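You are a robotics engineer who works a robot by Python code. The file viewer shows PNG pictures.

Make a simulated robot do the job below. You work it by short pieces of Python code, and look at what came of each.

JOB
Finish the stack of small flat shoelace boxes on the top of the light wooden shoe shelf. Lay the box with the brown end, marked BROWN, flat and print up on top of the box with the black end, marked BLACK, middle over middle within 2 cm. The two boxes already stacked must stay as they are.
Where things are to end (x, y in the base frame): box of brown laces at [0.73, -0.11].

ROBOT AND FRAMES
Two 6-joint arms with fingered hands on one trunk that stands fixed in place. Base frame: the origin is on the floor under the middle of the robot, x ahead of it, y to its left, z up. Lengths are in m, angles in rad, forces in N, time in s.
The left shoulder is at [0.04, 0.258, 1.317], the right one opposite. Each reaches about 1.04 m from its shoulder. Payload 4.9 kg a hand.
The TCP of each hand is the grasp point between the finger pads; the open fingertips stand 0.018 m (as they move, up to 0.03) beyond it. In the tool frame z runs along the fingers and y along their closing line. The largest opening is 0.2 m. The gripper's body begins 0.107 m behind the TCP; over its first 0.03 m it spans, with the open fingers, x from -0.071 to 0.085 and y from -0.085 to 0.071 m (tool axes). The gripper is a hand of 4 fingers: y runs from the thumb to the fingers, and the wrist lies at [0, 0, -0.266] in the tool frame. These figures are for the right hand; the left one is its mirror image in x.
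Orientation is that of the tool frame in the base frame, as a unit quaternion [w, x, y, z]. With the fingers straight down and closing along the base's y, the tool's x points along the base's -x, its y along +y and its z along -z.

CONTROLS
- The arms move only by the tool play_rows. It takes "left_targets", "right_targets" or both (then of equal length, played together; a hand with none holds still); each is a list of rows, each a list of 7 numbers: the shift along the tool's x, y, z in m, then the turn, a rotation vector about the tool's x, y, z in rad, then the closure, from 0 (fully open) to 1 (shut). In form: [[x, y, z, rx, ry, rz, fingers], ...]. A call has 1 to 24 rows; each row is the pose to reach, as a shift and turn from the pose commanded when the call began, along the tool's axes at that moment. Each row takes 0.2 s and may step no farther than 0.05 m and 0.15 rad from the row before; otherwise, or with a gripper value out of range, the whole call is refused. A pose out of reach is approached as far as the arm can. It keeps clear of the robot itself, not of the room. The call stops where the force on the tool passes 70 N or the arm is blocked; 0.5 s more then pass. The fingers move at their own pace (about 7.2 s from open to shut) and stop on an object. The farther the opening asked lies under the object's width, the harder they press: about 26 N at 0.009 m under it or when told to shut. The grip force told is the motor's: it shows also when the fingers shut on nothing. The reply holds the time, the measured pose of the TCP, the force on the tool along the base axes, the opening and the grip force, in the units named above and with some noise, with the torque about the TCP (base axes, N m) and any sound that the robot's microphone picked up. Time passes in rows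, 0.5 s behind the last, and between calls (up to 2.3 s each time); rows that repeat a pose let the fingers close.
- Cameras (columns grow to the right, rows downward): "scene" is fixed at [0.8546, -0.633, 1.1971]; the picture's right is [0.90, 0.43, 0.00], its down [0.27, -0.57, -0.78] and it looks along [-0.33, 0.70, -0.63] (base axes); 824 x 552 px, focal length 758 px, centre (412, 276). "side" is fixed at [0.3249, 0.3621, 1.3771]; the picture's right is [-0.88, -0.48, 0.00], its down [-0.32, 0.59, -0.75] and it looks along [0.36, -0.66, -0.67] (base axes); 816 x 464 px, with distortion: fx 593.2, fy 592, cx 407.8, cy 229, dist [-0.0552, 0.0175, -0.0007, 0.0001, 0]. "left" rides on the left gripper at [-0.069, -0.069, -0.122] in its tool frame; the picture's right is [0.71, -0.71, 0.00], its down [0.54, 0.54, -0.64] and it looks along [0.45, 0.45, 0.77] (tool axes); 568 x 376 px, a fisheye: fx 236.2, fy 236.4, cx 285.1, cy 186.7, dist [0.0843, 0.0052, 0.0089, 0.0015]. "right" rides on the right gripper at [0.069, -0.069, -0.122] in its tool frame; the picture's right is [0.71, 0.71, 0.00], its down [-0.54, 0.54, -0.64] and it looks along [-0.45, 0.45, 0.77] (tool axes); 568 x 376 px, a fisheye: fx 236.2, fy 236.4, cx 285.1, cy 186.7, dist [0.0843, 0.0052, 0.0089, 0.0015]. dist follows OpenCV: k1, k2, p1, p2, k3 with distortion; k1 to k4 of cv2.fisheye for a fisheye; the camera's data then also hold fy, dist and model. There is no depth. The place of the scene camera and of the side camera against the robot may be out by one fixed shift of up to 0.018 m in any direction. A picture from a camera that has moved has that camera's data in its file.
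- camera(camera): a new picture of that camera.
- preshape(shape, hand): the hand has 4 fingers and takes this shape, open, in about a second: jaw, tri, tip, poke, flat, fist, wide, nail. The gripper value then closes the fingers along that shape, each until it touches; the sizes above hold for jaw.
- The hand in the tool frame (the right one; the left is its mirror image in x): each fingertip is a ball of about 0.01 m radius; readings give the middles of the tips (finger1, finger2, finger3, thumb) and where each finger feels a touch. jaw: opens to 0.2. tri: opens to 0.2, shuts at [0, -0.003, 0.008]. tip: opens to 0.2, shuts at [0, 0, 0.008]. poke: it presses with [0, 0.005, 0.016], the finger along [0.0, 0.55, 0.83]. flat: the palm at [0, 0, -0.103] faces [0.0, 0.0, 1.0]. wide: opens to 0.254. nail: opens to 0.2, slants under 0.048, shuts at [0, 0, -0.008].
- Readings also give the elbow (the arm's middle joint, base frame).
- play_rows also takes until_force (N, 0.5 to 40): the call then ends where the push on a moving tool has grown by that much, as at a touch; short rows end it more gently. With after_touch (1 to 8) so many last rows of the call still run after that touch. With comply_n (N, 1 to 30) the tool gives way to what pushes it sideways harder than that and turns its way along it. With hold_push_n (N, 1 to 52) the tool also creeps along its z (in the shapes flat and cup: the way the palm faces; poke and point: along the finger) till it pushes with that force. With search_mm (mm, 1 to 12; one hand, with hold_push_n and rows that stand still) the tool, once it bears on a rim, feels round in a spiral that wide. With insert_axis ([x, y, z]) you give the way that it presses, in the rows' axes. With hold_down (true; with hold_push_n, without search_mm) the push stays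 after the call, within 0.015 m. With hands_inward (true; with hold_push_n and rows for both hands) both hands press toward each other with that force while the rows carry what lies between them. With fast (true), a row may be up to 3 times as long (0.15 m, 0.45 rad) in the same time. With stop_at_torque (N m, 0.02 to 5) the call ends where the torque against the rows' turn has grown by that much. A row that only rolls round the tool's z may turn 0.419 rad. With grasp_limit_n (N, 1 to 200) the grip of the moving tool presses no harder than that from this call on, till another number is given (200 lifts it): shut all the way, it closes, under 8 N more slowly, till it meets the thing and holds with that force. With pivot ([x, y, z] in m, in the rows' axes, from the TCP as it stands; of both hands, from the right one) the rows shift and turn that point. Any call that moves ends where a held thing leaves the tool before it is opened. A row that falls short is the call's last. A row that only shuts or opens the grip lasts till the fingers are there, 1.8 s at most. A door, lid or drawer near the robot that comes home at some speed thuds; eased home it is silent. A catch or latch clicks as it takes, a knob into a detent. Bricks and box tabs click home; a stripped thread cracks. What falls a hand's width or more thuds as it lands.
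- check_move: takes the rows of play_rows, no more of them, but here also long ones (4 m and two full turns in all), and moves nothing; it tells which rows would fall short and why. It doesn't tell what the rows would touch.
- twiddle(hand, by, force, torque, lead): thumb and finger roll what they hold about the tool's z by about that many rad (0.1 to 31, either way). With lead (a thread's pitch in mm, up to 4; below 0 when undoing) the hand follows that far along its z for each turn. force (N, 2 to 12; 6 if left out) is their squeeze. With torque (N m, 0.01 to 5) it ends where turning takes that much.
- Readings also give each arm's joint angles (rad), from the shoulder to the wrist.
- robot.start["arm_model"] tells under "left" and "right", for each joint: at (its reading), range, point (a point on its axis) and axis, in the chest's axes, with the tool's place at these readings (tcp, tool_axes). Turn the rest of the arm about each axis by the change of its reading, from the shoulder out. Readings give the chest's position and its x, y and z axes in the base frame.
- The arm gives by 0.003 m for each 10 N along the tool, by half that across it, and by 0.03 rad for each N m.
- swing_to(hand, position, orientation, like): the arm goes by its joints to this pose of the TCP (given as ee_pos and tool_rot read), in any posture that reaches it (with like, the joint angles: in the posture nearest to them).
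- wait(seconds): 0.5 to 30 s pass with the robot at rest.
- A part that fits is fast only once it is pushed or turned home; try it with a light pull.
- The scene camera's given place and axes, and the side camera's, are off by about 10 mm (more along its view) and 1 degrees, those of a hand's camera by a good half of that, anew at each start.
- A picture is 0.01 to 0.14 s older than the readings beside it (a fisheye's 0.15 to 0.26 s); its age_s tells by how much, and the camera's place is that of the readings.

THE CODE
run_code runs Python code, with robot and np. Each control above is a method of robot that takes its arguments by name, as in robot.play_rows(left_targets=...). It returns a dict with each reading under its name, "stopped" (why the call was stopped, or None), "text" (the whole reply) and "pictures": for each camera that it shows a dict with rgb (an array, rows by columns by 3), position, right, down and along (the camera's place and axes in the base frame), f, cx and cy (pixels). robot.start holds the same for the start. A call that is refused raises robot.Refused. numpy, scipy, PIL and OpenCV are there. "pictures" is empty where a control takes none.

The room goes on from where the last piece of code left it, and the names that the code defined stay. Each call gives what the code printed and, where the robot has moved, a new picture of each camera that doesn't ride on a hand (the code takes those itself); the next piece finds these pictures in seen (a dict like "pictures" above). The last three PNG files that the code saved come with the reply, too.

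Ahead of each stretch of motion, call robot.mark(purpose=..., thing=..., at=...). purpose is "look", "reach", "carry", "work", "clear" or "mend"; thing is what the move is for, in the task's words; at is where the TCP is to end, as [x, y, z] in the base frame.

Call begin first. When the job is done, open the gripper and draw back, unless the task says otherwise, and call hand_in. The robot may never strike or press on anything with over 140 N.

Request:
begin()

```text
The code runs in /workdir/runs/start0.
t: 0.0
left_ee_pos: [0.4704, 0.2588, 0.7406]
left_tool_rot: [0.0, 0.0, 1.0, 0.0]
left_force: [-0.7, -0.2, -0.1]
left_torque: [-0.02, -0.05, 0.03]
left_finger_gap: 0.1996
left_gripper_force: 0.0
left_shape: jaw
left_fingertips: [[-0.1105, 0.0003, 0.0078], [0.0004, 0.1105, 0.0073], [0.1097, 0.0003, 0.0076], [-0.0001, -0.1094, 0.0082]]
left_joint angles: [0.007, 0.0, 0.0, 1.799, 0.824, -2.274, 2.395]
left_elbow: [0.0734, 0.26, 0.9427]
right_ee_pos: [0.6325, -0.3874, 0.8734]
right_tool_rot: [0.0, 0.106, 0.994, 0.001]
right_force: [0.5, -0.7, -0.4]
right_torque: [-0.03, -0.01, 0.03]
right_finger_gap: 0.2
right_gripper_force: 0.1
right_shape: jaw
right_fingertips: [[0.1081, 0.0003, 0.0088], [0.0002, 0.1087, 0.0083], [-0.1087, -0.0003, 0.0072], [-0.0012, -0.11, 0.0066]]
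right_joint angles: [0.536, 0.278, 0.0, 1.401, 2.389, 2.529, 0.726]
right_elbow: [0.2489, -0.3589, 1.024]
chest position: [-0.0007, -0.0001, 1.3162]
chest axes: [[1.0, 0.0, 0.0], [0.0, 1.0, 0.0], [0.0, 0.0, 1.0]]
at 0 s; pictures: scene, side
```

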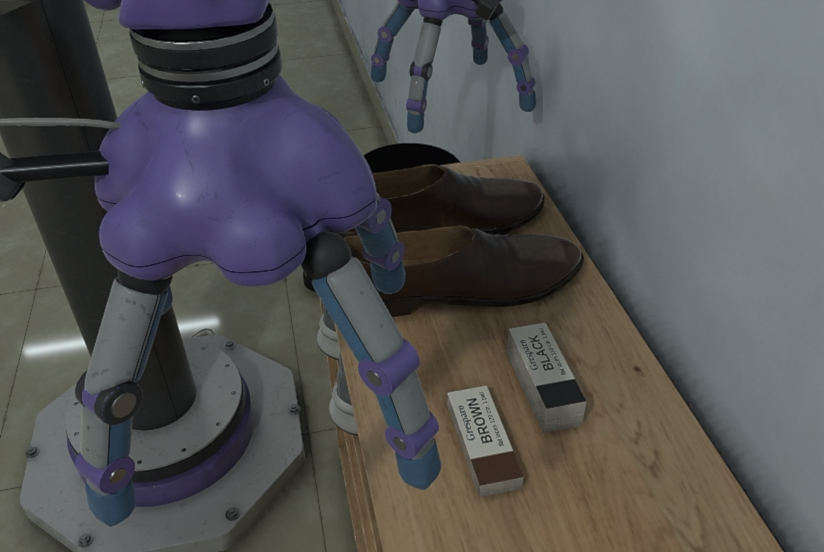

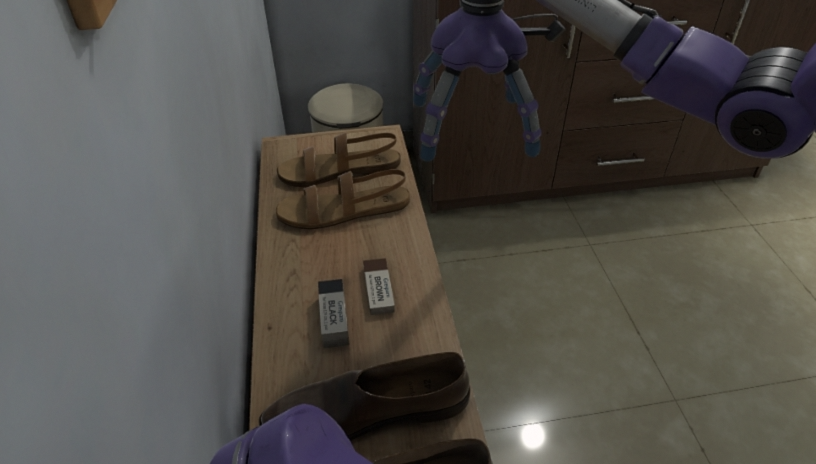

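```python
from PIL import Image
import cv2
S=robot.start
print(S.keys())
P=S['pictures']
for k,v in P.items():
    print(k,{a:b for a,b in v.items() if a!='rgb'})
def crop(p,box,s,name):
    im=Image.fromarray(p['rgb']).crop(box)
    im=im.resize((im.width*s,im.height*s),Image.BICUBIC)
    im.save(name)
crop(P['scene'],(430,310,610,510),5,'a.png')
crop(P['side'],(300,245,410,360),8,'b.png')
r=robot.camera(camera='right')
print(r['text'])
R0=r['pictures']['right']
print({a:b for a,b in R0.items() if a!='rgb'})
crop(R0,(0,0,568,376),2,'c.png')
print(S['arm_model'])
```

```text
dict_keys(['stopped', 'text', 't', 'left_ee_pos', 'left_tool_rot', 'left_force', 'left_torque', 'left_finger_gap', 'left_gripper_force', 'left_shape', 'left_fingertips', 'left_joint angles', 'left_elbow', 'right_ee_pos', 'right_tool_rot', 'right_force', 'right_torque', 'right_finger_gap', 'right_gripper_force', 'right_shape', 'right_fingertips', 'right_joint angles', 'right_elbow', 'chest position', 'chest axes', 'pictures', 'arm_model'])
scene {'position': array([ 0.8546, -0.633 ,  1.1971]), 'right': array([0.902 , 0.4317, 0.    ]), 'down': array([ 0.2727, -0.5698, -0.7752]), 'along': array([-0.3347,  0.6992, -0.6317]), 'f': 758.3, 'cx': 412.0, 'cy': 276.0, 'age_s': 0.094}
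right {'position': array([ 0.5498, -0.4408,  0.9978]), 'right': array([-5.429e-01,  8.398e-01,  3.000e-04]), 'down': array([0.6436, 0.4158, 0.6425]), 'along': array([ 0.5395,  0.349 , -0.7662]), 'f': 236.2, 'cx': 285.1, 'cy': 186.7, 'fy': 236.4, 'dist': array([0.0843, 0.0052, 0.0089, 0.0015]), 'model': 'fisheye', 'age_s': 0.22}
left {'position': array([0.5419, 0.1887, 0.863 ]), 'right': array([-7.074e-01, -7.068e-01, -3.000e-04]), 'down': array([-0.5421,  0.5421,  0.6421]), 'along': array([-0.4537,  0.4543, -0.7667]), 'f': 236.2, 'cx': 285.1, 'cy': 186.7, 'fy': 236.4, 'dist': array([0.0843, 0.0052, 0.0089, 0.0015]), 'model': 'fisheye', 'age_s': 0.183}
side {'position': array([0.3249, 0.3621, 1.3771]), 'right': array([-0.8784, -0.4778,  0.    ]), 'down': array([-0.3183,  0.5851, -0.7459]), 'along': array([ 0.3564, -0.6553, -0.666 ]), 'f': 593.2, 'cx': 407.8, 'cy': 229.0, 'fy': 592.0, 'dist': array([-0.0552,  0.0175, -0.0007,  0.0001,  0.    ]), 'model': 'radial', 'age_s': 0.097}
taken
{'position': array([ 0.5498, -0.4408,  0.9978]), 'right': array([-5.429e-01,  8.398e-01,  3.000e-04]), 'down': array([0.6436, 0.4158, 0.6425]), 'along': array([ 0.5395,  0.349 , -0.7662]), 'f': 236.2, 'cx': 285.1, 'cy': 186.7, 'fy': 236.4, 'dist': array([0.0843, 0.0052, 0.0089, 0.0015]), 'model': 'fisheye', 'age_s': 0.22}
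{'left': {'at': [0.00785, 0.00017, 0.0, 1.80013, 0.82362, -2.27381, 2.39442], 'range': [[-1.15192, 2.96706], [-0.40143, 2.56563], [0.0, 0.0], [0.03491, 2.51327], [-2.86234, 2.86234], [-2.86234, 2.86234], [-3.00197, 3.00197]], 'point': [[0.04, 0.1817, 0.0], [0.04, 0.2581, 0.0], [0.0409, 0.2581, -0.1119], [0.0757, 0.2582, -0.3729], [0.2071, 0.2582, -0.3748], [0.4701, 0.2582, -0.3113], [0.4701, 0.2582, -0.3663]], 'axis': [[0.0, -1.0, 0.0], [1.0, 0.0, 0.0078], [0.0, 0.0, 0.0], [0.0, -1.0, -0.0002], [-0.972, 0.0, -0.2349], [-0.6354, -0.5885, 0.4999], [-0.0003, -0.0001, 1.0]], 'slides': [False, False, False, False, False, False, False], 'tcp': [0.4701, 0.2582, -0.577], 'tool_axes': [[-1.0, 0.0001, -0.0002], [0.0001, 1.0, 0.0001], [0.0003, 0.0001, -1.0]]}, 'right': {'at': [0.53529, 0.27733, 0.0, 1.4015, 2.39005, 2.52916, 0.72641], 'range': [[-1.15192, 2.96706], [-0.40143, 2.56563], [0.0, 0.0], [0.03491, 2.51327], [-2.86234, 2.86234], [-2.86234, 2.86234], [-3.00197, 3.00197]], 'point': [[0.04, -0.1817, 0.0], [0.04, -0.2581, 0.0], [0.0949, -0.2888, -0.0926], [0.2512, -0.3603, -0.292], [0.3808, -0.375, -0.2753], [0.6325, -0.3875, -0.177], [0.6325, -0.3875, -0.232]], 'axis': [[0.0, -1.0, 0.0], [-0.8601, 0.0, -0.5101], [0.0, 0.0, 0.0], [-0.1397, -0.9618, 0.2355], [0.9305, -0.0461, 0.3634], [0.754, 0.4258, -0.5002], [0.0, -0.0001, -1.0]], 'slides': [False, False, False, False, False, False, False], 'tcp': [0.6325, -0.3875, -0.4427], 'tool_axes': [[-0.9776, 0.2106, 0.0], [0.2106, 0.9776, -0.0001], [0.0, -0.0001, -1.0]]}}
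at 0 s; pictures: a.png, b.png, c.png
```

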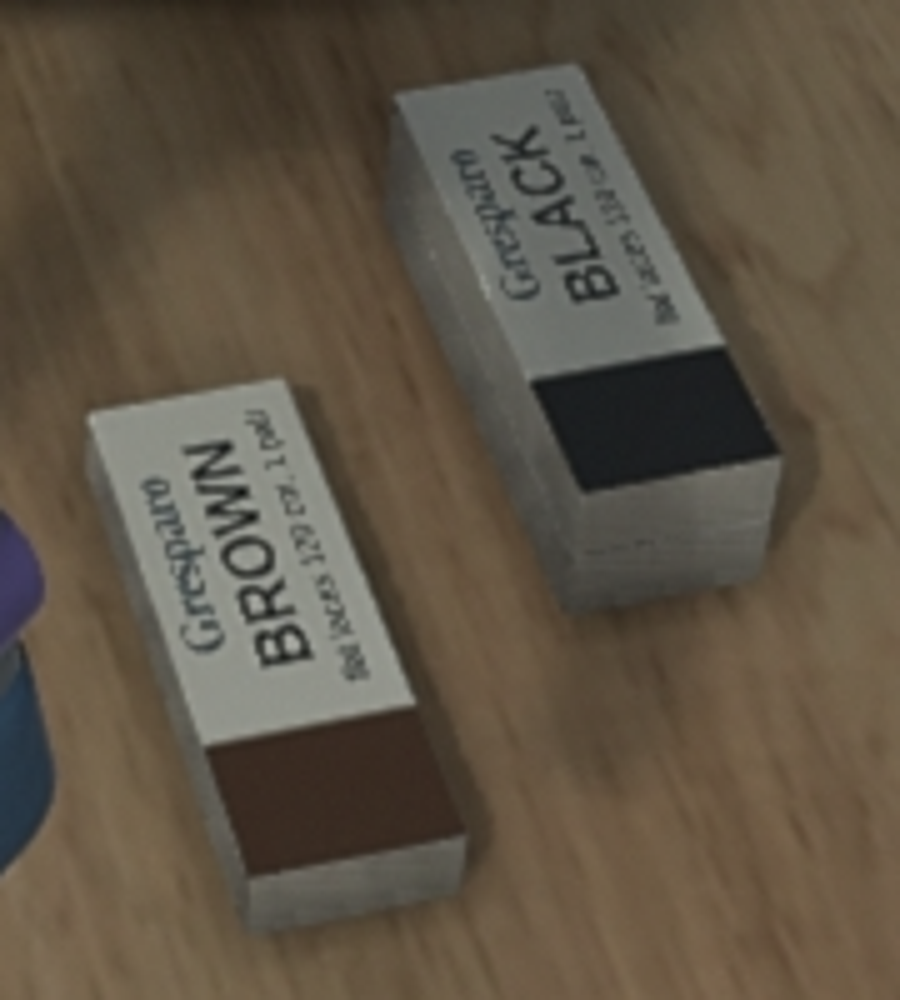

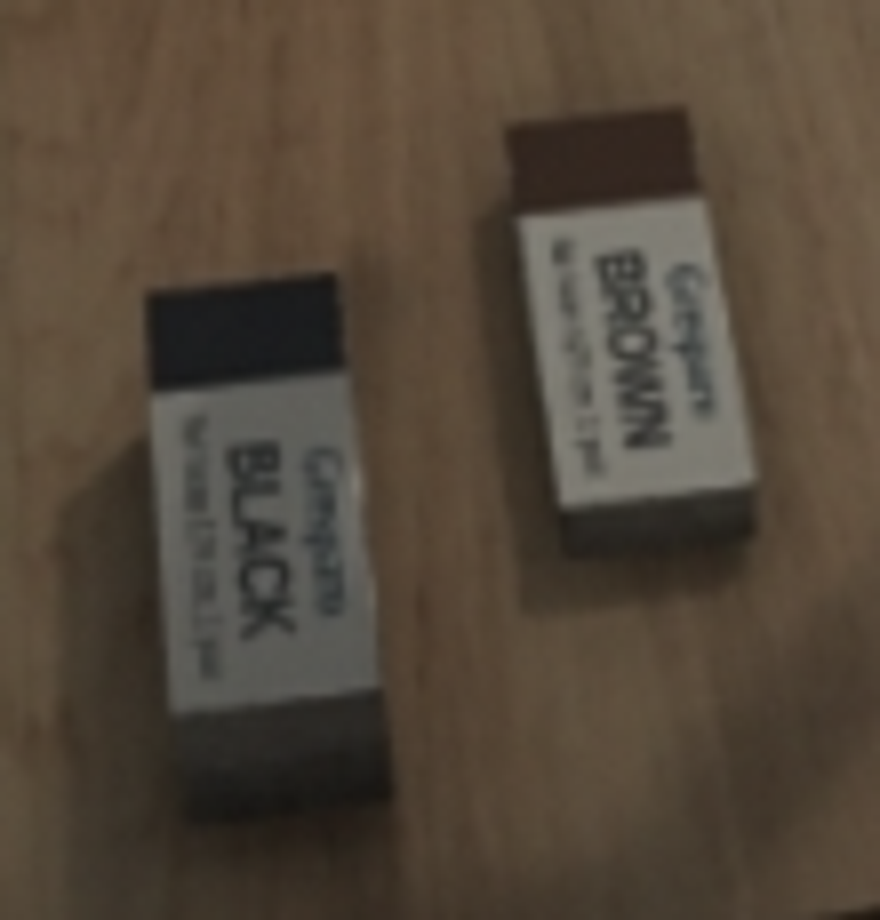

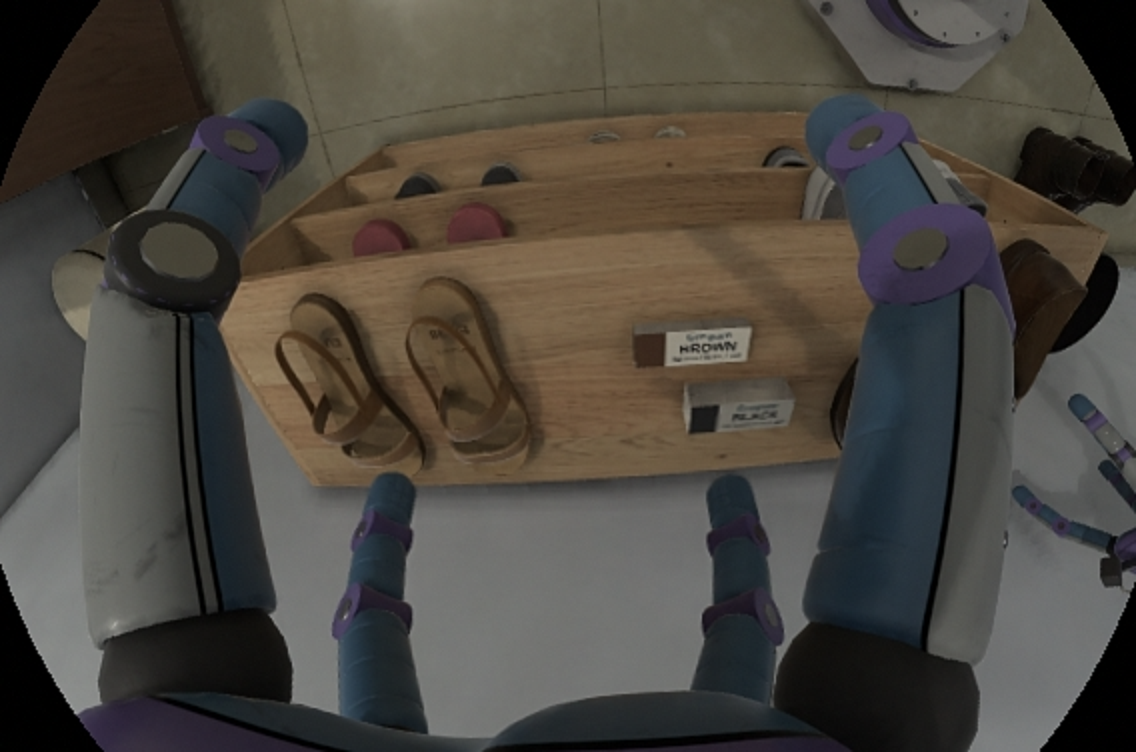

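```python
def ray(p,uv):
    uv=np.array(uv,float).reshape(-1,1,2)
    K=np.array([[p['f'],0,p['cx']],[0,p.get('fy',p['f']),p['cy']],[0,0,1.]])
    if p.get('model')=='fisheye': n=cv2.fisheye.undistortPoints(uv,K,np.array(p['dist'],float))
    else: n=cv2.undistortPoints(uv,K,np.array(p.get('dist',np.zeros(5)),float))
    n=n.reshape(-1,2)
    d=n[:,:1]*p['right']+n[:,1:]*p['down']+p['along']
    return d/np.linalg.norm(d,axis=1,keepdims=True)
def proj(p,X):
    X=np.array(X,float).reshape(-1,3)-p['position']
    c=np.stack([X@p['right'],X@p['down'],X@p['along']],1)
    K=np.array([[p['f'],0,p['cx']],[0,p.get('fy',p['f']),p['cy']],[0,0,1.]])
    if p.get('model')=='fisheye': u,_=cv2.fisheye.projectPoints(c.reshape(-1,1,3),np.zeros(3),np.zeros(3),K,np.array(p['dist'],float))
    else: u,_=cv2.projectPoints(c,np.zeros(3),np.zeros(3),K,np.array(p.get('dist',np.zeros(5)),float))
    return u.reshape(-1,2)
def tri(obs):
    A=np.zeros((3,3));b=np.zeros(3);L=[]
    for p,uv in obs:
        d=ray(p,uv)[0];M=np.eye(3)-np.outer(d,d);A+=M;b+=M@p['position'];L.append((M,p['position']))
    X=np.linalg.solve(A,b)
    return X,[round(np.linalg.norm(M@(X-o)),4) for M,o in L]
def onz(p,uv,z):
    d=ray(p,uv);return p['position']+d*((z-p['position'][2])/d[:,2:3])
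def unc(pts,off,s): return np.array(off)+(np.array(pts,float)+.5)/s-.5
sc_br=unc([(88,414),(283,378),(466,835),(248,878)],(430,310),5)
sc_bl=unc([(396,95),(577,64),(781,455),(583,492)],(430,310),5)
sd_br=unc([(757,483),(560,507),(505,126),(688,106)],(300,245),8)
sd_bl=unc([(382,688),(170,712),(146,293),(336,272)],(300,245),8)
np.set_printoptions(precision=4,suppress=True)
for a,b in((sc_br,sd_br),(sc_bl,sd_bl)):
    X=[]
    for i in range(4):
        x,e=tri([(P['scene'],a[i]),(P['side'],b[i])]);print(x,e);X.append(x)
    X=np.array(X);print('c',X.mean(0),[np.linalg.norm(X[i]-X[(i+1)%4]) for i in range(4)], np.degrees(np.arctan2(*(X[0]+X[1]-X[2]-X[3])[[1,0]])))
crop(R0,(305,150,415,230),9,'c.png')
rl=robot.camera(camera='left');L0=rl['pictures']['left'];crop(L0,(0,0,568,376),2,'b.png')
```

```text
[ 0.659  -0.1775  0.6478] [np.float64(0.0137), np.float64(0.0137)]
[ 0.6903 -0.1534  0.6484] [np.float64(0.0132), np.float64(0.0132)]
[ 0.7573 -0.2403  0.6498] [np.float64(0.0136), np.float64(0.0136)]
[ 0.7259 -0.2641  0.6492] [np.float64(0.0142), np.float64(0.0142)]
c [ 0.7081 -0.2088  0.6488] [np.float64(0.03949879053075221), np.float64(0.10970419953644066), np.float64(0.039461186193426576), np.float64(0.10946036314629395)] 127.65482510820776
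[ 0.6881 -0.0868  0.6659] [np.float64(0.013), np.float64(0.013)]
[ 0.7195 -0.0631  0.6666] [np.float64(0.0124), np.float64(0.0124)]
[ 0.7858 -0.15    0.6678] [np.float64(0.0127), np.float64(0.0127)]
[ 0.7552 -0.1733  0.6672] [np.float64(0.0132), np.float64(0.0132)]
c [ 0.7371 -0.1183  0.6669] [np.float64(0.03933272644091465), np.float64(0.10931735269820472), np.float64(0.038502062400099415), np.float64(0.10943371248447811)] 127.56441673924473
at 0 s; pictures: c.png, b.png
```

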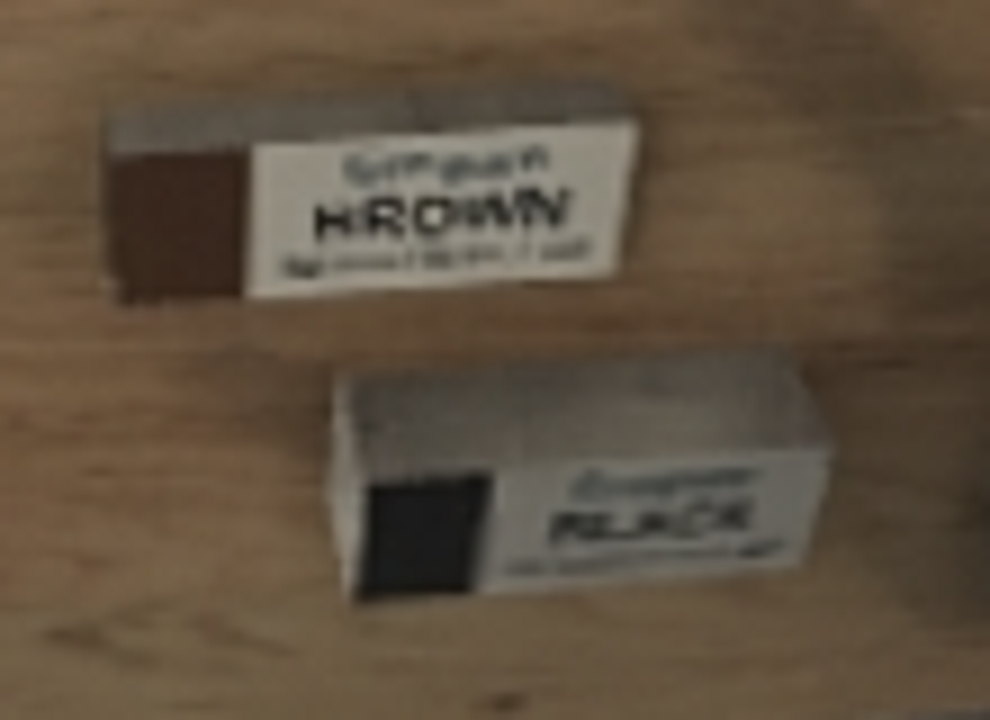

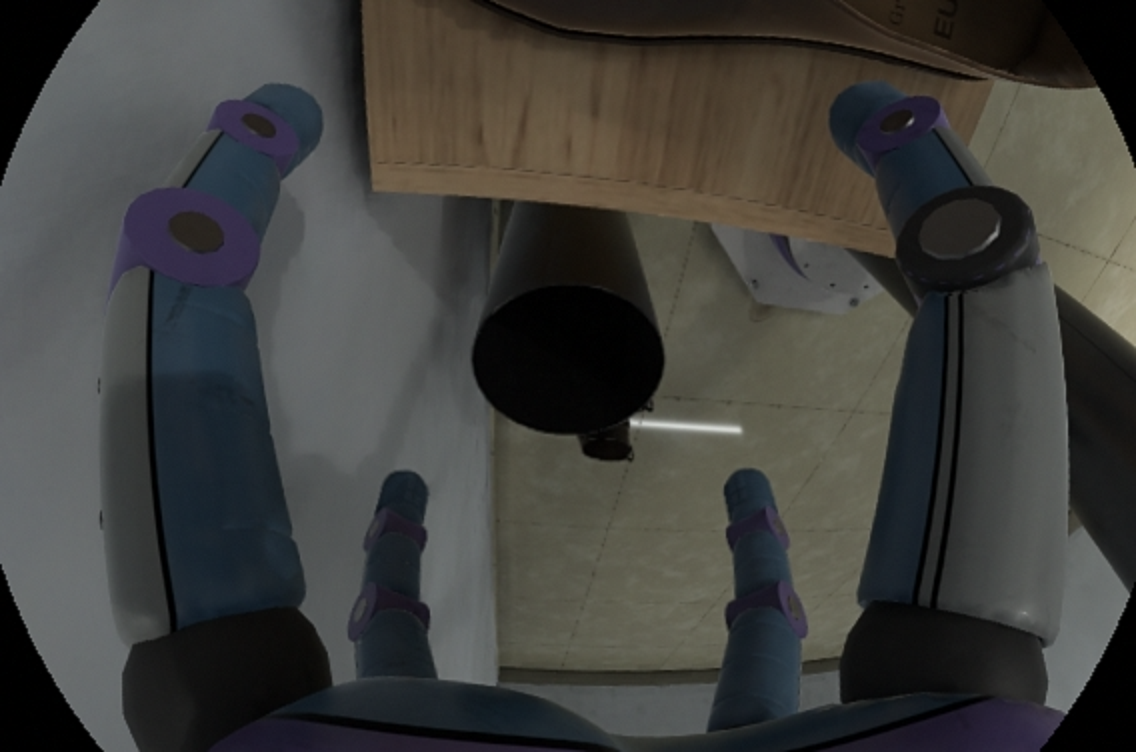

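```python
from scipy.spatial.transform import Rotation as Rot
def RQ(q): return Rot.from_quat([q[1],q[2],q[3],q[0]]).as_matrix()
nom=np.array([[0.11,0,0.008],[0,0.11,0.008],[-0.11,0,0.008],[0,-0.11,0.008]])
tipsR=np.array(S['right_ee_pos'])+nom@RQ(S['right_tool_rot']).T
tipsL=np.array(S['left_ee_pos'])+nom@RQ(S['left_tool_rot']).T
print(tipsR,tipsL)
def over(p,X,box,s,name,gain=1.0):
    im=np.array(Image.fromarray(np.clip(p['rgb']*gain,0,255).astype(np.uint8)).crop(box).resize(((box[2]-box[0])*s,(box[3]-box[1])*s),Image.BICUBIC))
    if X is not None:
      for u in proj(p,X):
        q=(u-np.array(box[:2])+.5)*s-.5
        cv2.drawMarker(im,(int(q[0]),int(q[1])),(255,0,0),cv2.MARKER_CROSS,12,1)
    Image.fromarray(im).save(name)
print(proj(P['scene'],tipsR),proj(P['scene'],tipsL),proj(P['side'],tipsR),proj(R0,tipsR))
over(P['scene'],tipsR,(60,230,460,540),3,'a.png',1.5)
over(P['scene'],tipsL,(355,20,555,150),6,'b.png',1.5)
over(P['side'],tipsR,(400,60,560,175),7,'c.png',2)
```

```text
[[ 0.525  -0.3642  0.8654]
 [ 0.6557 -0.2799  0.8656]
 [ 0.74   -0.4106  0.8654]
 [ 0.6093 -0.4949  0.8652]] [[0.3604 0.2588 0.7326]
 [0.4704 0.3688 0.7326]
 [0.5804 0.2588 0.7326]
 [0.4704 0.1488 0.7326]]
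[[141.3011 296.9922]
 [372.9055 278.1804]
 [398.2298 462.4185]
 [ 96.3532 494.1756]] [[369.4196  77.8494]
 [470.05    62.8494]
 [515.4838 108.4843]
 [404.9189 127.1344]] [[521.917  157.8489]
 [418.6936 162.1108]
 [410.5027 108.7281]
 [501.8243 105.484 ]] [[421.4571  65.3238]
 [366.9252 239.6066]
 [202.9788 239.3383]
 [148.8331  65.0055]]
at 0 s; pictures: a.png, b.png, c.png
```

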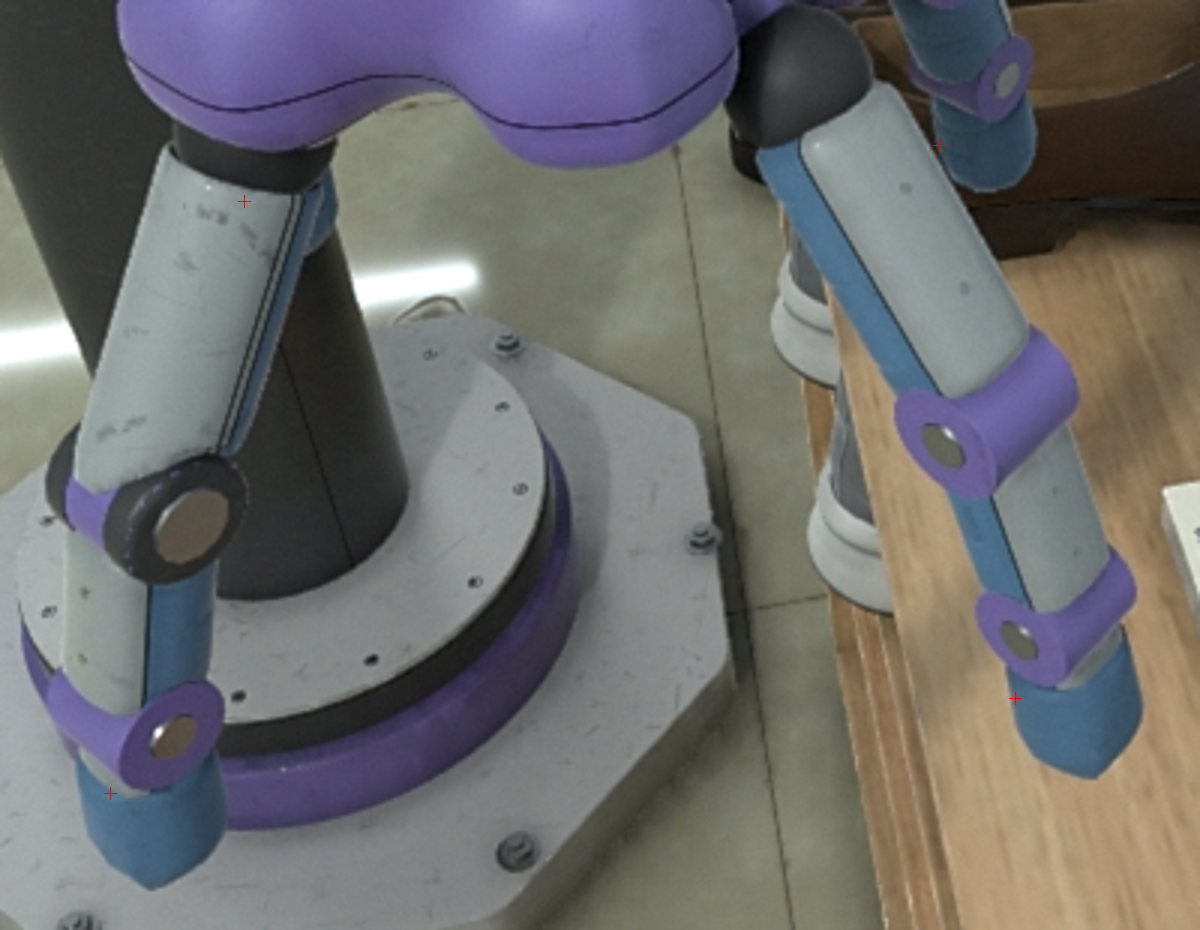

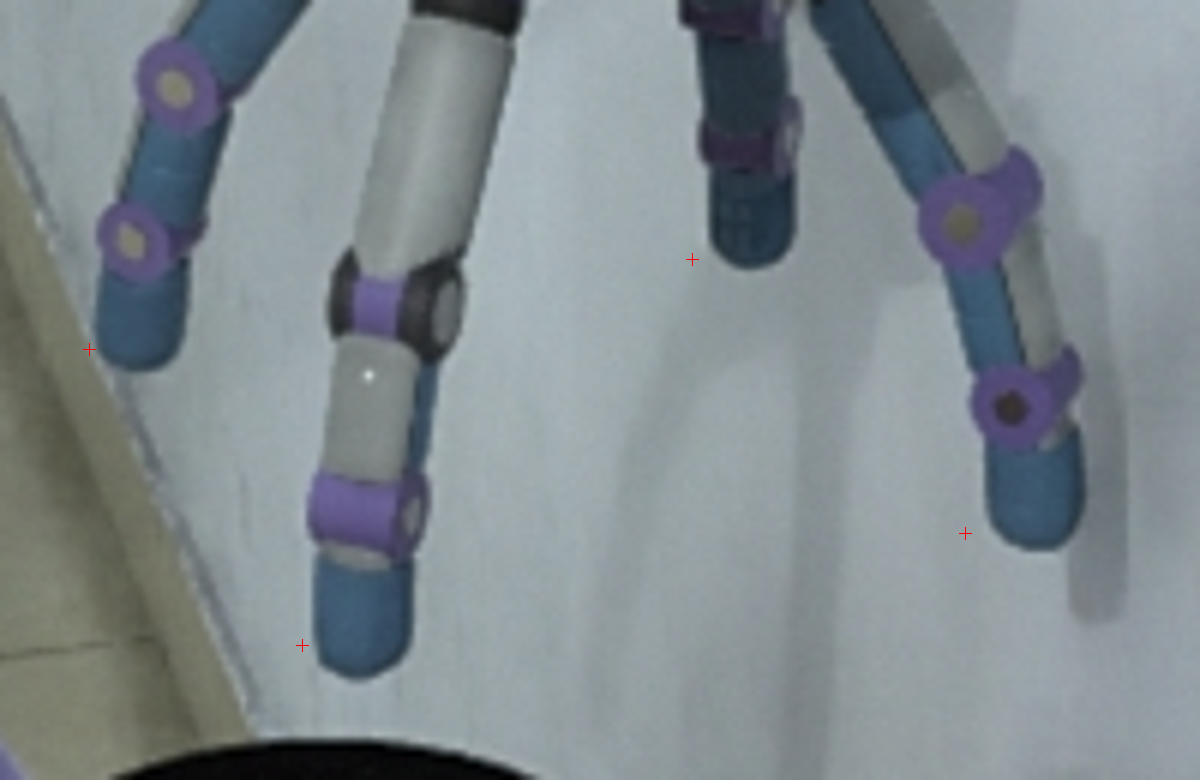

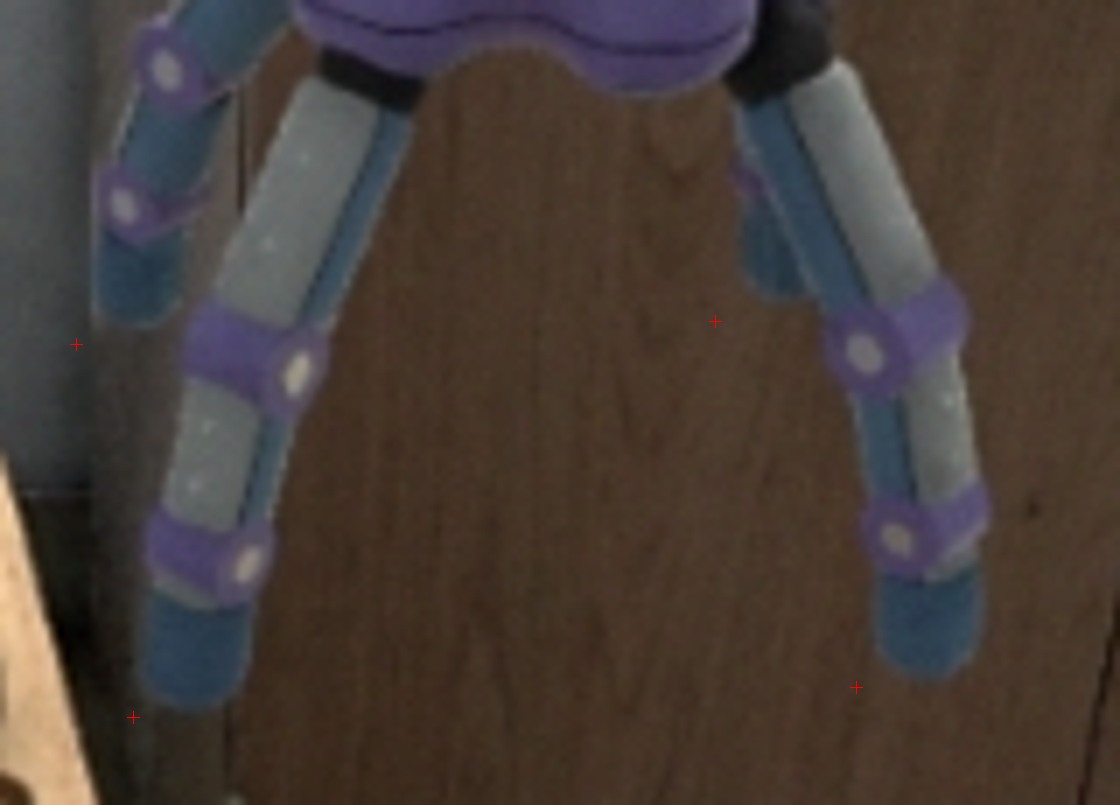

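```python
over(R0,tipsR,(80,35,180,115),8,'a.png',1.5)
over(R0,tipsR,(385,35,485,115),8,'b.png',1.5)
over(R0,tipsR,(160,225,400,325),5,'c.png',1.5)
```

```text
at 0 s; pictures: a.png, b.png, c.png
```

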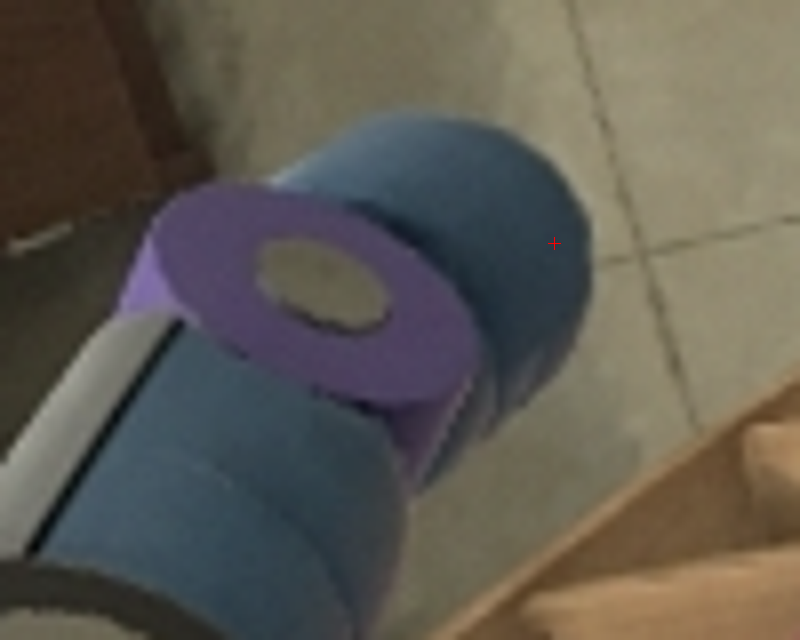

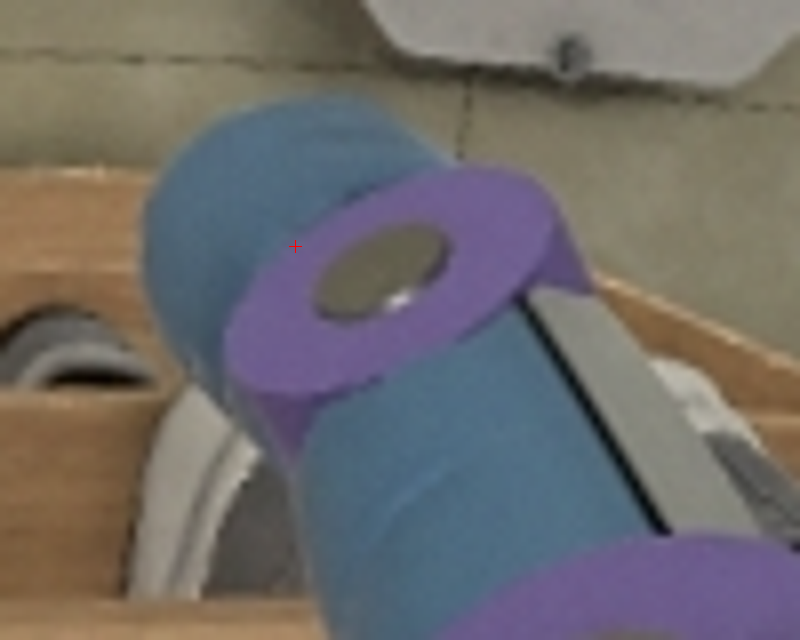

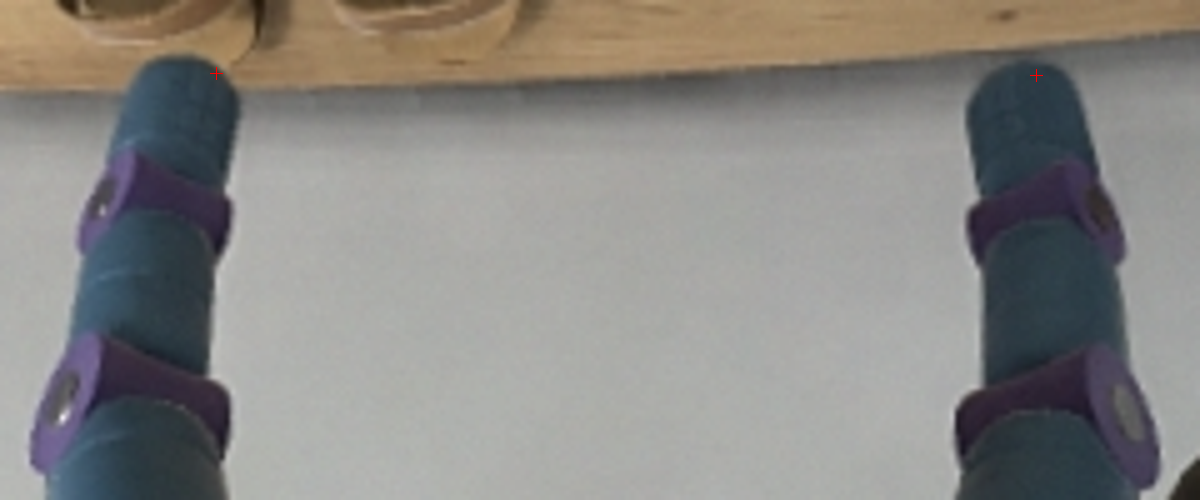

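```python
from scipy.optimize import least_squares
r0_br=unc([(639,119),(617,273),(107,303),(110,155)],(305,150),9)
r0_bl=unc([(832,447),(798,566),(353,603),(367,484)],(305,150),9)
def adj(p,d):
    q=dict(p);M=np.stack([p['right'],p['down'],p['along']],1)
    q['position']=p['position']+M@d[:3]
    M=M@Rot.from_rotvec(d[3:6]).as_matrix()
    q['right'],q['down'],q['along']=M.T
    return q
def corners(x,y,z,a,L,W):
    u=np.array([np.cos(a),np.sin(a),0]);v=np.array([np.sin(a),-np.cos(a),0]);c=np.array([x,y,z])
    return np.array([c+u*L/2-v*W/2,c+u*L/2+v*W/2,c-u*L/2+v*W/2,c-u*L/2-v*W/2])
# observations: (cam key, picture, 3D points or box key, pixels, sigma)
OBS=[('scene',P['scene'],tipsR[[3,2,1]],unc([(155,812),(1078,712),(985,143)],(60,230),3),3),
('scene',P['scene'],tipsL,unc([(140,328),(752,228),(1035,502),(362,632)],(355,20),6),1.2),
('side',P['side'],tipsR,unc([(928,630),(193,660),(138,285),(788,258)],(400,60),7),1.2),
('right',R0,tipsR,np.vstack([unc([(295,245)],(385,35),8),unc([(1024,116),(183,110)],(160,225),5),unc([(445,258)],(80,35),8)]),1.8),
('scene',P['scene'],'br',sc_br,.6),('scene',P['scene'],'bl',sc_bl,.6),
('side',P['side'],'br',sd_br,.6),('side',P['side'],'bl',sd_bl,.6),
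('right',R0,'br',r0_br,.7),('right',R0,'bl',r0_bl,.7)]
idx={'scene':0,'side':6,'right':12}
def boxes(x): return {'br':corners(*x[18:22],*x[26:28]),'bl':corners(*x[22:26],*x[26:28])}
def res(x,pr=False):
    B=boxes(x);r=[]
    for k,p,X,uv,s in OBS:
        e=proj(adj(p,x[idx[k]:idx[k]+6]),B[X] if isinstance(X,str) else X)-uv
        if pr: print(k,np.round(e.ravel(),1))
        r+=list(e.ravel()/s)
    for k in idx:
        sg=np.array([.012,.012,.016,.015,.015,.015]) if k!='right' else np.array([.004,.004,.006,.009,.009,.009])
        r+=list(x[idx[k]:idx[k]+6]/sg)
    return np.array(r)
x0=np.r_[np.zeros(18),.708,-.209,.649,2.228,.737,-.118,.667,2.228,.11,.04]
f=least_squares(res,x0,x_scale=.01);XF=f.x;res(XF,True)
sd=np.sqrt(np.diag(np.linalg.inv(f.jac.T@f.jac)))
print(XF[:18].reshape(3,6));print(XF[18:],np.degrees(XF[[21,25]]));print(sd[18:])
```

```text
scene [ 0.7  1.1 -0.2 -0.8  0.4  0.3]
scene [ 0.5  0.4 -0.3  0.5 -0.4  0.3  0.3 -1.1]
side [-0.  -0.1  0.5 -0.1 -0.   0.  -0.5  0.5]
right [ 0.7  0.3  0.6 -0.9 -0.3 -0.8 -0.2  0.1]
scene [ 0.1 -0.1 -0.1  0.2 -0.2 -0.   0.   0. ]
scene [-0.1 -0.2  0.  -0.1  0.4  0.1 -0.3  0.1]
side [-0.1  0.   0.2  0.1  0.2  0.  -0.2 -0.1]
side [-0.3 -0.   0.2  0.3 -0.1 -0.   0.1 -0.2]
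right [-0.3  0.3 -0.7 -0.1  0.7  0.4  0.2  0. ]
right [ 0.2 -0.3 -0.1 -0.  -0.1  0.  -0.1 -0.3]
[[-0.006  -0.0013  0.0091 -0.0036 -0.0096  0.0109]
 [-0.0017  0.0052  0.0081 -0.0071 -0.0128 -0.0012]
 [ 0.0047 -0.0034  0.0073  0.007  -0.0016 -0.0022]]
[ 0.704  -0.2007  0.6391  2.2363  0.7326 -0.1098  0.6572  2.2354  0.1089
  0.0392] [128.133  128.0793]
[0.0011 0.0017 0.0021 0.0047 0.0011 0.0021 0.0021 0.005  0.0007 0.0004]
at 0 s; pictures: none, as the robot has not moved
```

```python
SC=adj(P['scene'],XF[0:6]);SD=adj(P['side'],XF[6:12]);RC=adj(R0,XF[12:18])
a=XF[25];u=np.array([np.cos(a),np.sin(a),0]);v=np.array([np.sin(a),-np.cos(a),0])
cbl=XF[22:25].copy();cbr=XF[18:21].copy()
def uvz(X): 
    X=np.atleast_2d(X);return np.c_[(X-cbl)@u,(X-cbl)@v,X[:,2]]
zs=0.621
print('back edge',uvz(onz(SC,[(523,157),(650,350),(783,550)],zs)),uvz(onz(SD,[(263,141),(252,350)],zs)))
print('front edge',uvz(onz(SD,[(400,126),(460,340)],zs)))
print('sole',uvz(onz(SC,[(400,315),(480,307),(520,305),(560,290)],zs)))
def grid(p,box,s,name,gain):
    over(p,np.array([cbl+u*0.146+[0,0,dz] for dz in (-0.036,-0.016,0.004,0.024,0.044)]),box,s,name,gain)
grid(SC,(350,150,610,350),4,'a.png',2.2);grid(SD,(240,330,490,464),4,'b.png',2.8)
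crop(L0,(0,0,568,376),1,'c.png')
```

```text
back edge [[ 0.4331  0.1284  0.621 ]
 [ 0.0246  0.129   0.621 ]
 [-0.2126  0.1304  0.621 ]] [[-0.5428  0.1258  0.621 ]
 [ 0.0403  0.1291  0.621 ]]
front edge [[-0.5519 -0.189   0.621 ]
 [ 0.0725 -0.1913  0.621 ]]
sole [[ 0.1392 -0.1165  0.621 ]
 [ 0.1314 -0.0259  0.621 ]
 [ 0.1242  0.019   0.621 ]
 [ 0.1384  0.0723  0.621 ]]
at 0 s; pictures: a.png, b.png, c.png
```

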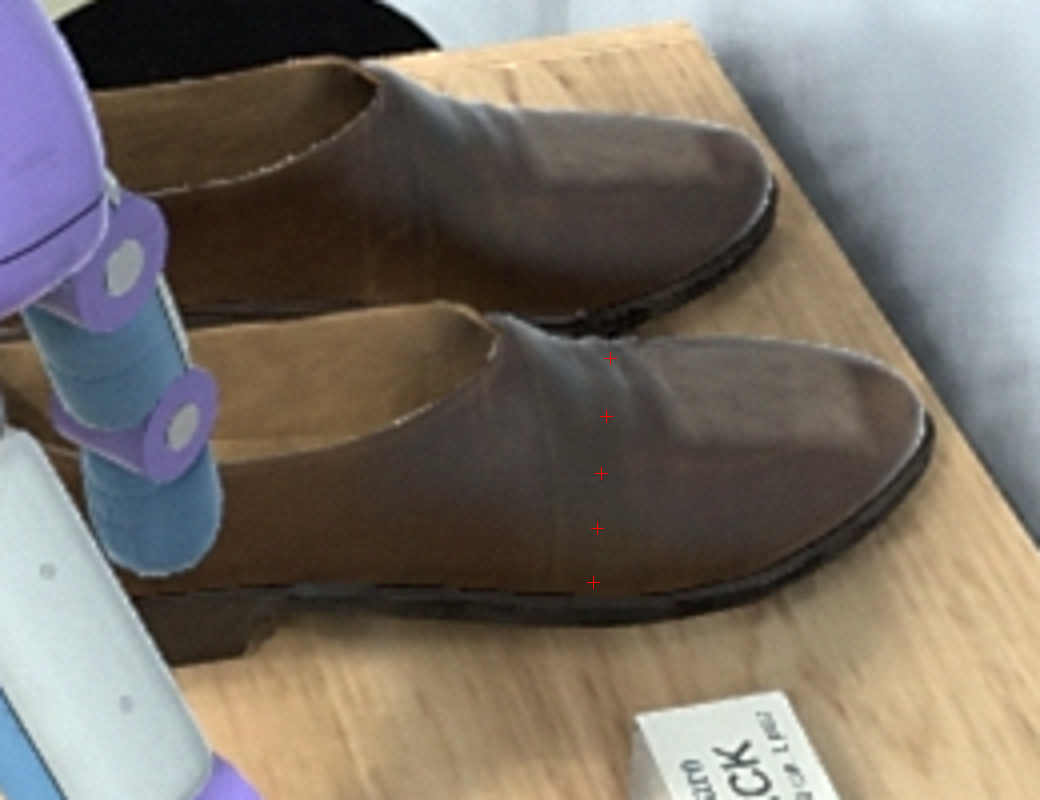

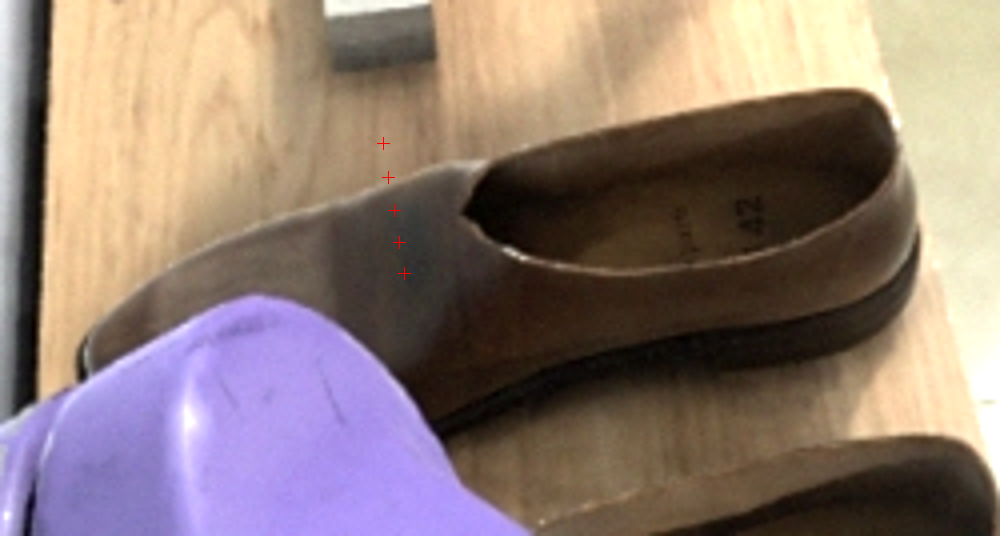

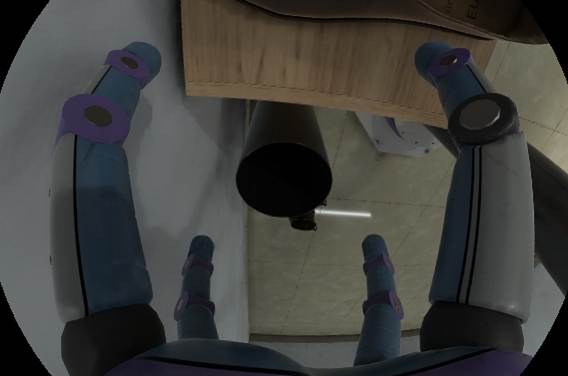

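```python
X,e=tri([(SC,unc([(484,320)],(350,150),4)[0]),(SD,unc([(462,213)],(240,330),4)[0])]);print('tongue',uvz(X),e)
robot.mark(purpose='reach',thing='box of brown laces',at=[0.704,-0.201,0.642])
r=robot.preshape(shape='tip',hand='right');print(r['text'])
```

```text
tongue [[ 0.1755 -0.0252  0.6978]] [np.float64(0.0018), np.float64(0.0018)]
t: 0.9
left_ee_pos: [0.4705, 0.2589, 0.7407]
left_tool_rot: [0.0, 0.0, 1.0, 0.0]
left_force: [0.0, -0.2, -1.2]
left_torque: [-0.02, -0.01, 0.01]
left_finger_gap: 0.1996
left_gripper_force: 0.1
left_shape: jaw
left_fingertips: [[-0.1105, 0.0003, 0.0078], [0.0004, 0.1105, 0.0073], [0.1097, 0.0003, 0.0076], [-0.0001, -0.1094, 0.0082]]
left_joint angles: [0.007, 0.0, 0.0, 1.799, 0.824, -2.274, 2.395]
left_elbow: [0.0734, 0.26, 0.9427]
right_ee_pos: [0.6326, -0.3875, 0.8734]
right_tool_rot: [0.0, 0.106, 0.994, 0.001]
right_force: [0.2, 0.4, 0.2]
right_torque: [0.02, -0.01, -0.01]
right_finger_gap: 0.2
right_gripper_force: 0.1
right_shape: tip
right_fingertips: [[0.1419, 0.0004, -0.0093], [0.0002, 0.1087, 0.0083], [-0.1419, 0.0, -0.0092], [-0.0012, -0.11, 0.0066]]
right_joint angles: [0.536, 0.278, 0.0, 1.401, 2.389, 2.529, 0.726]
right_elbow: [0.2489, -0.3589, 1.024]
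chest position: [-0.0007, -0.0001, 1.3162]
chest axes: [[1.0, 0.0, 0.0], [0.0, 1.0, 0.0], [0.0, 0.0, 1.0]]
at 1 s; pictures: scene, side
```

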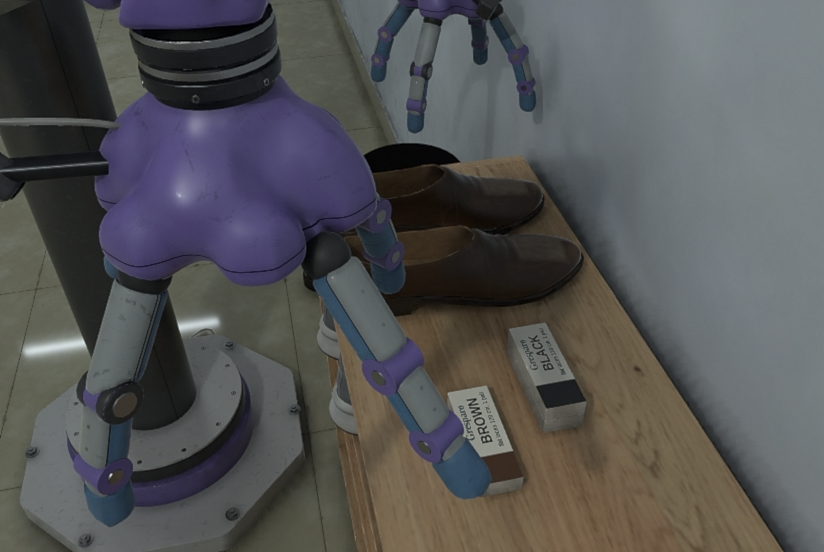

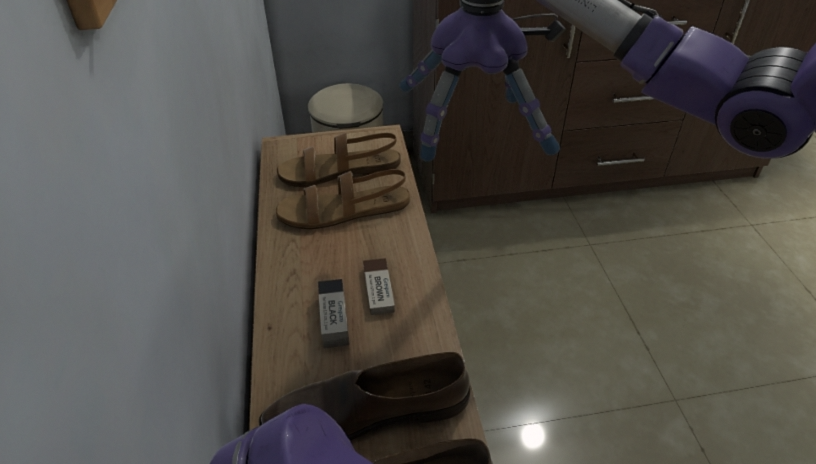

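```python
def toolR(ang,tilt):
    uu=np.array([np.cos(ang),np.sin(ang),0]);vv=np.array([np.sin(ang),-np.cos(ang),0])
    x=uu*np.cos(tilt)+np.array([0,0,np.sin(tilt)])
    return np.stack([x,vv,np.cross(x,vv)],1)
def pose(r): return np.array(r['right_ee_pos']),RQ(r['right_tool_rot'])
def rows(p0,Ra,ps,Rs,gs):
    return [[*map(float,Ra.T@(p-p0)),*map(float,Rot.from_matrix(Ra.T@R).as_rotvec()),float(g)] for p,R,g in zip(ps,Rs,gs)]
def line(p0,Ra,p1,Rb,n,g):
    s=np.arange(1,n+1)/n;s=s*s*(3-2*s);w=Rot.from_matrix(Ra.T@Rb).as_rotvec()
    return rows(p0,Ra,[p0+(p1-p0)*t for t in s],[Ra@Rot.from_rotvec(w*t).as_matrix() for t in s],[g]*n)
Rg=toolR(XF[21],np.radians(4))
p0,Ra=pose(r)
pg=cbr-u*0.010;pg[2]=0.643
ph=pg.copy();ph[2]=0.705
pp=cbl-u*0.010;pp[2]=0.679
c=robot.check_move(right_targets=rows(p0,Ra,[ph,pg,pp+[0,0,.03],pp],[Rg]*4,[.71]*4));print(c['text'])
print(Rg)
```

```text
right hand would fall short: row 2, 3, 4 (row 2: the arm is stretched; short by 0.044 m and 0.0 rad; no clear posture reaches the last pose from here)
right fingertips at the last pose, as now bent (base frame): [[0.651, -0.007, 0.698], [0.824, -0.05, 0.671], [0.826, -0.23, 0.678], [0.652, -0.186, 0.671]]
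[[-0.616   0.7866 -0.0431]
 [ 0.7847  0.6175  0.0549]
 [ 0.0698  0.     -0.9976]]
at 1 s; pictures: scene, side
```

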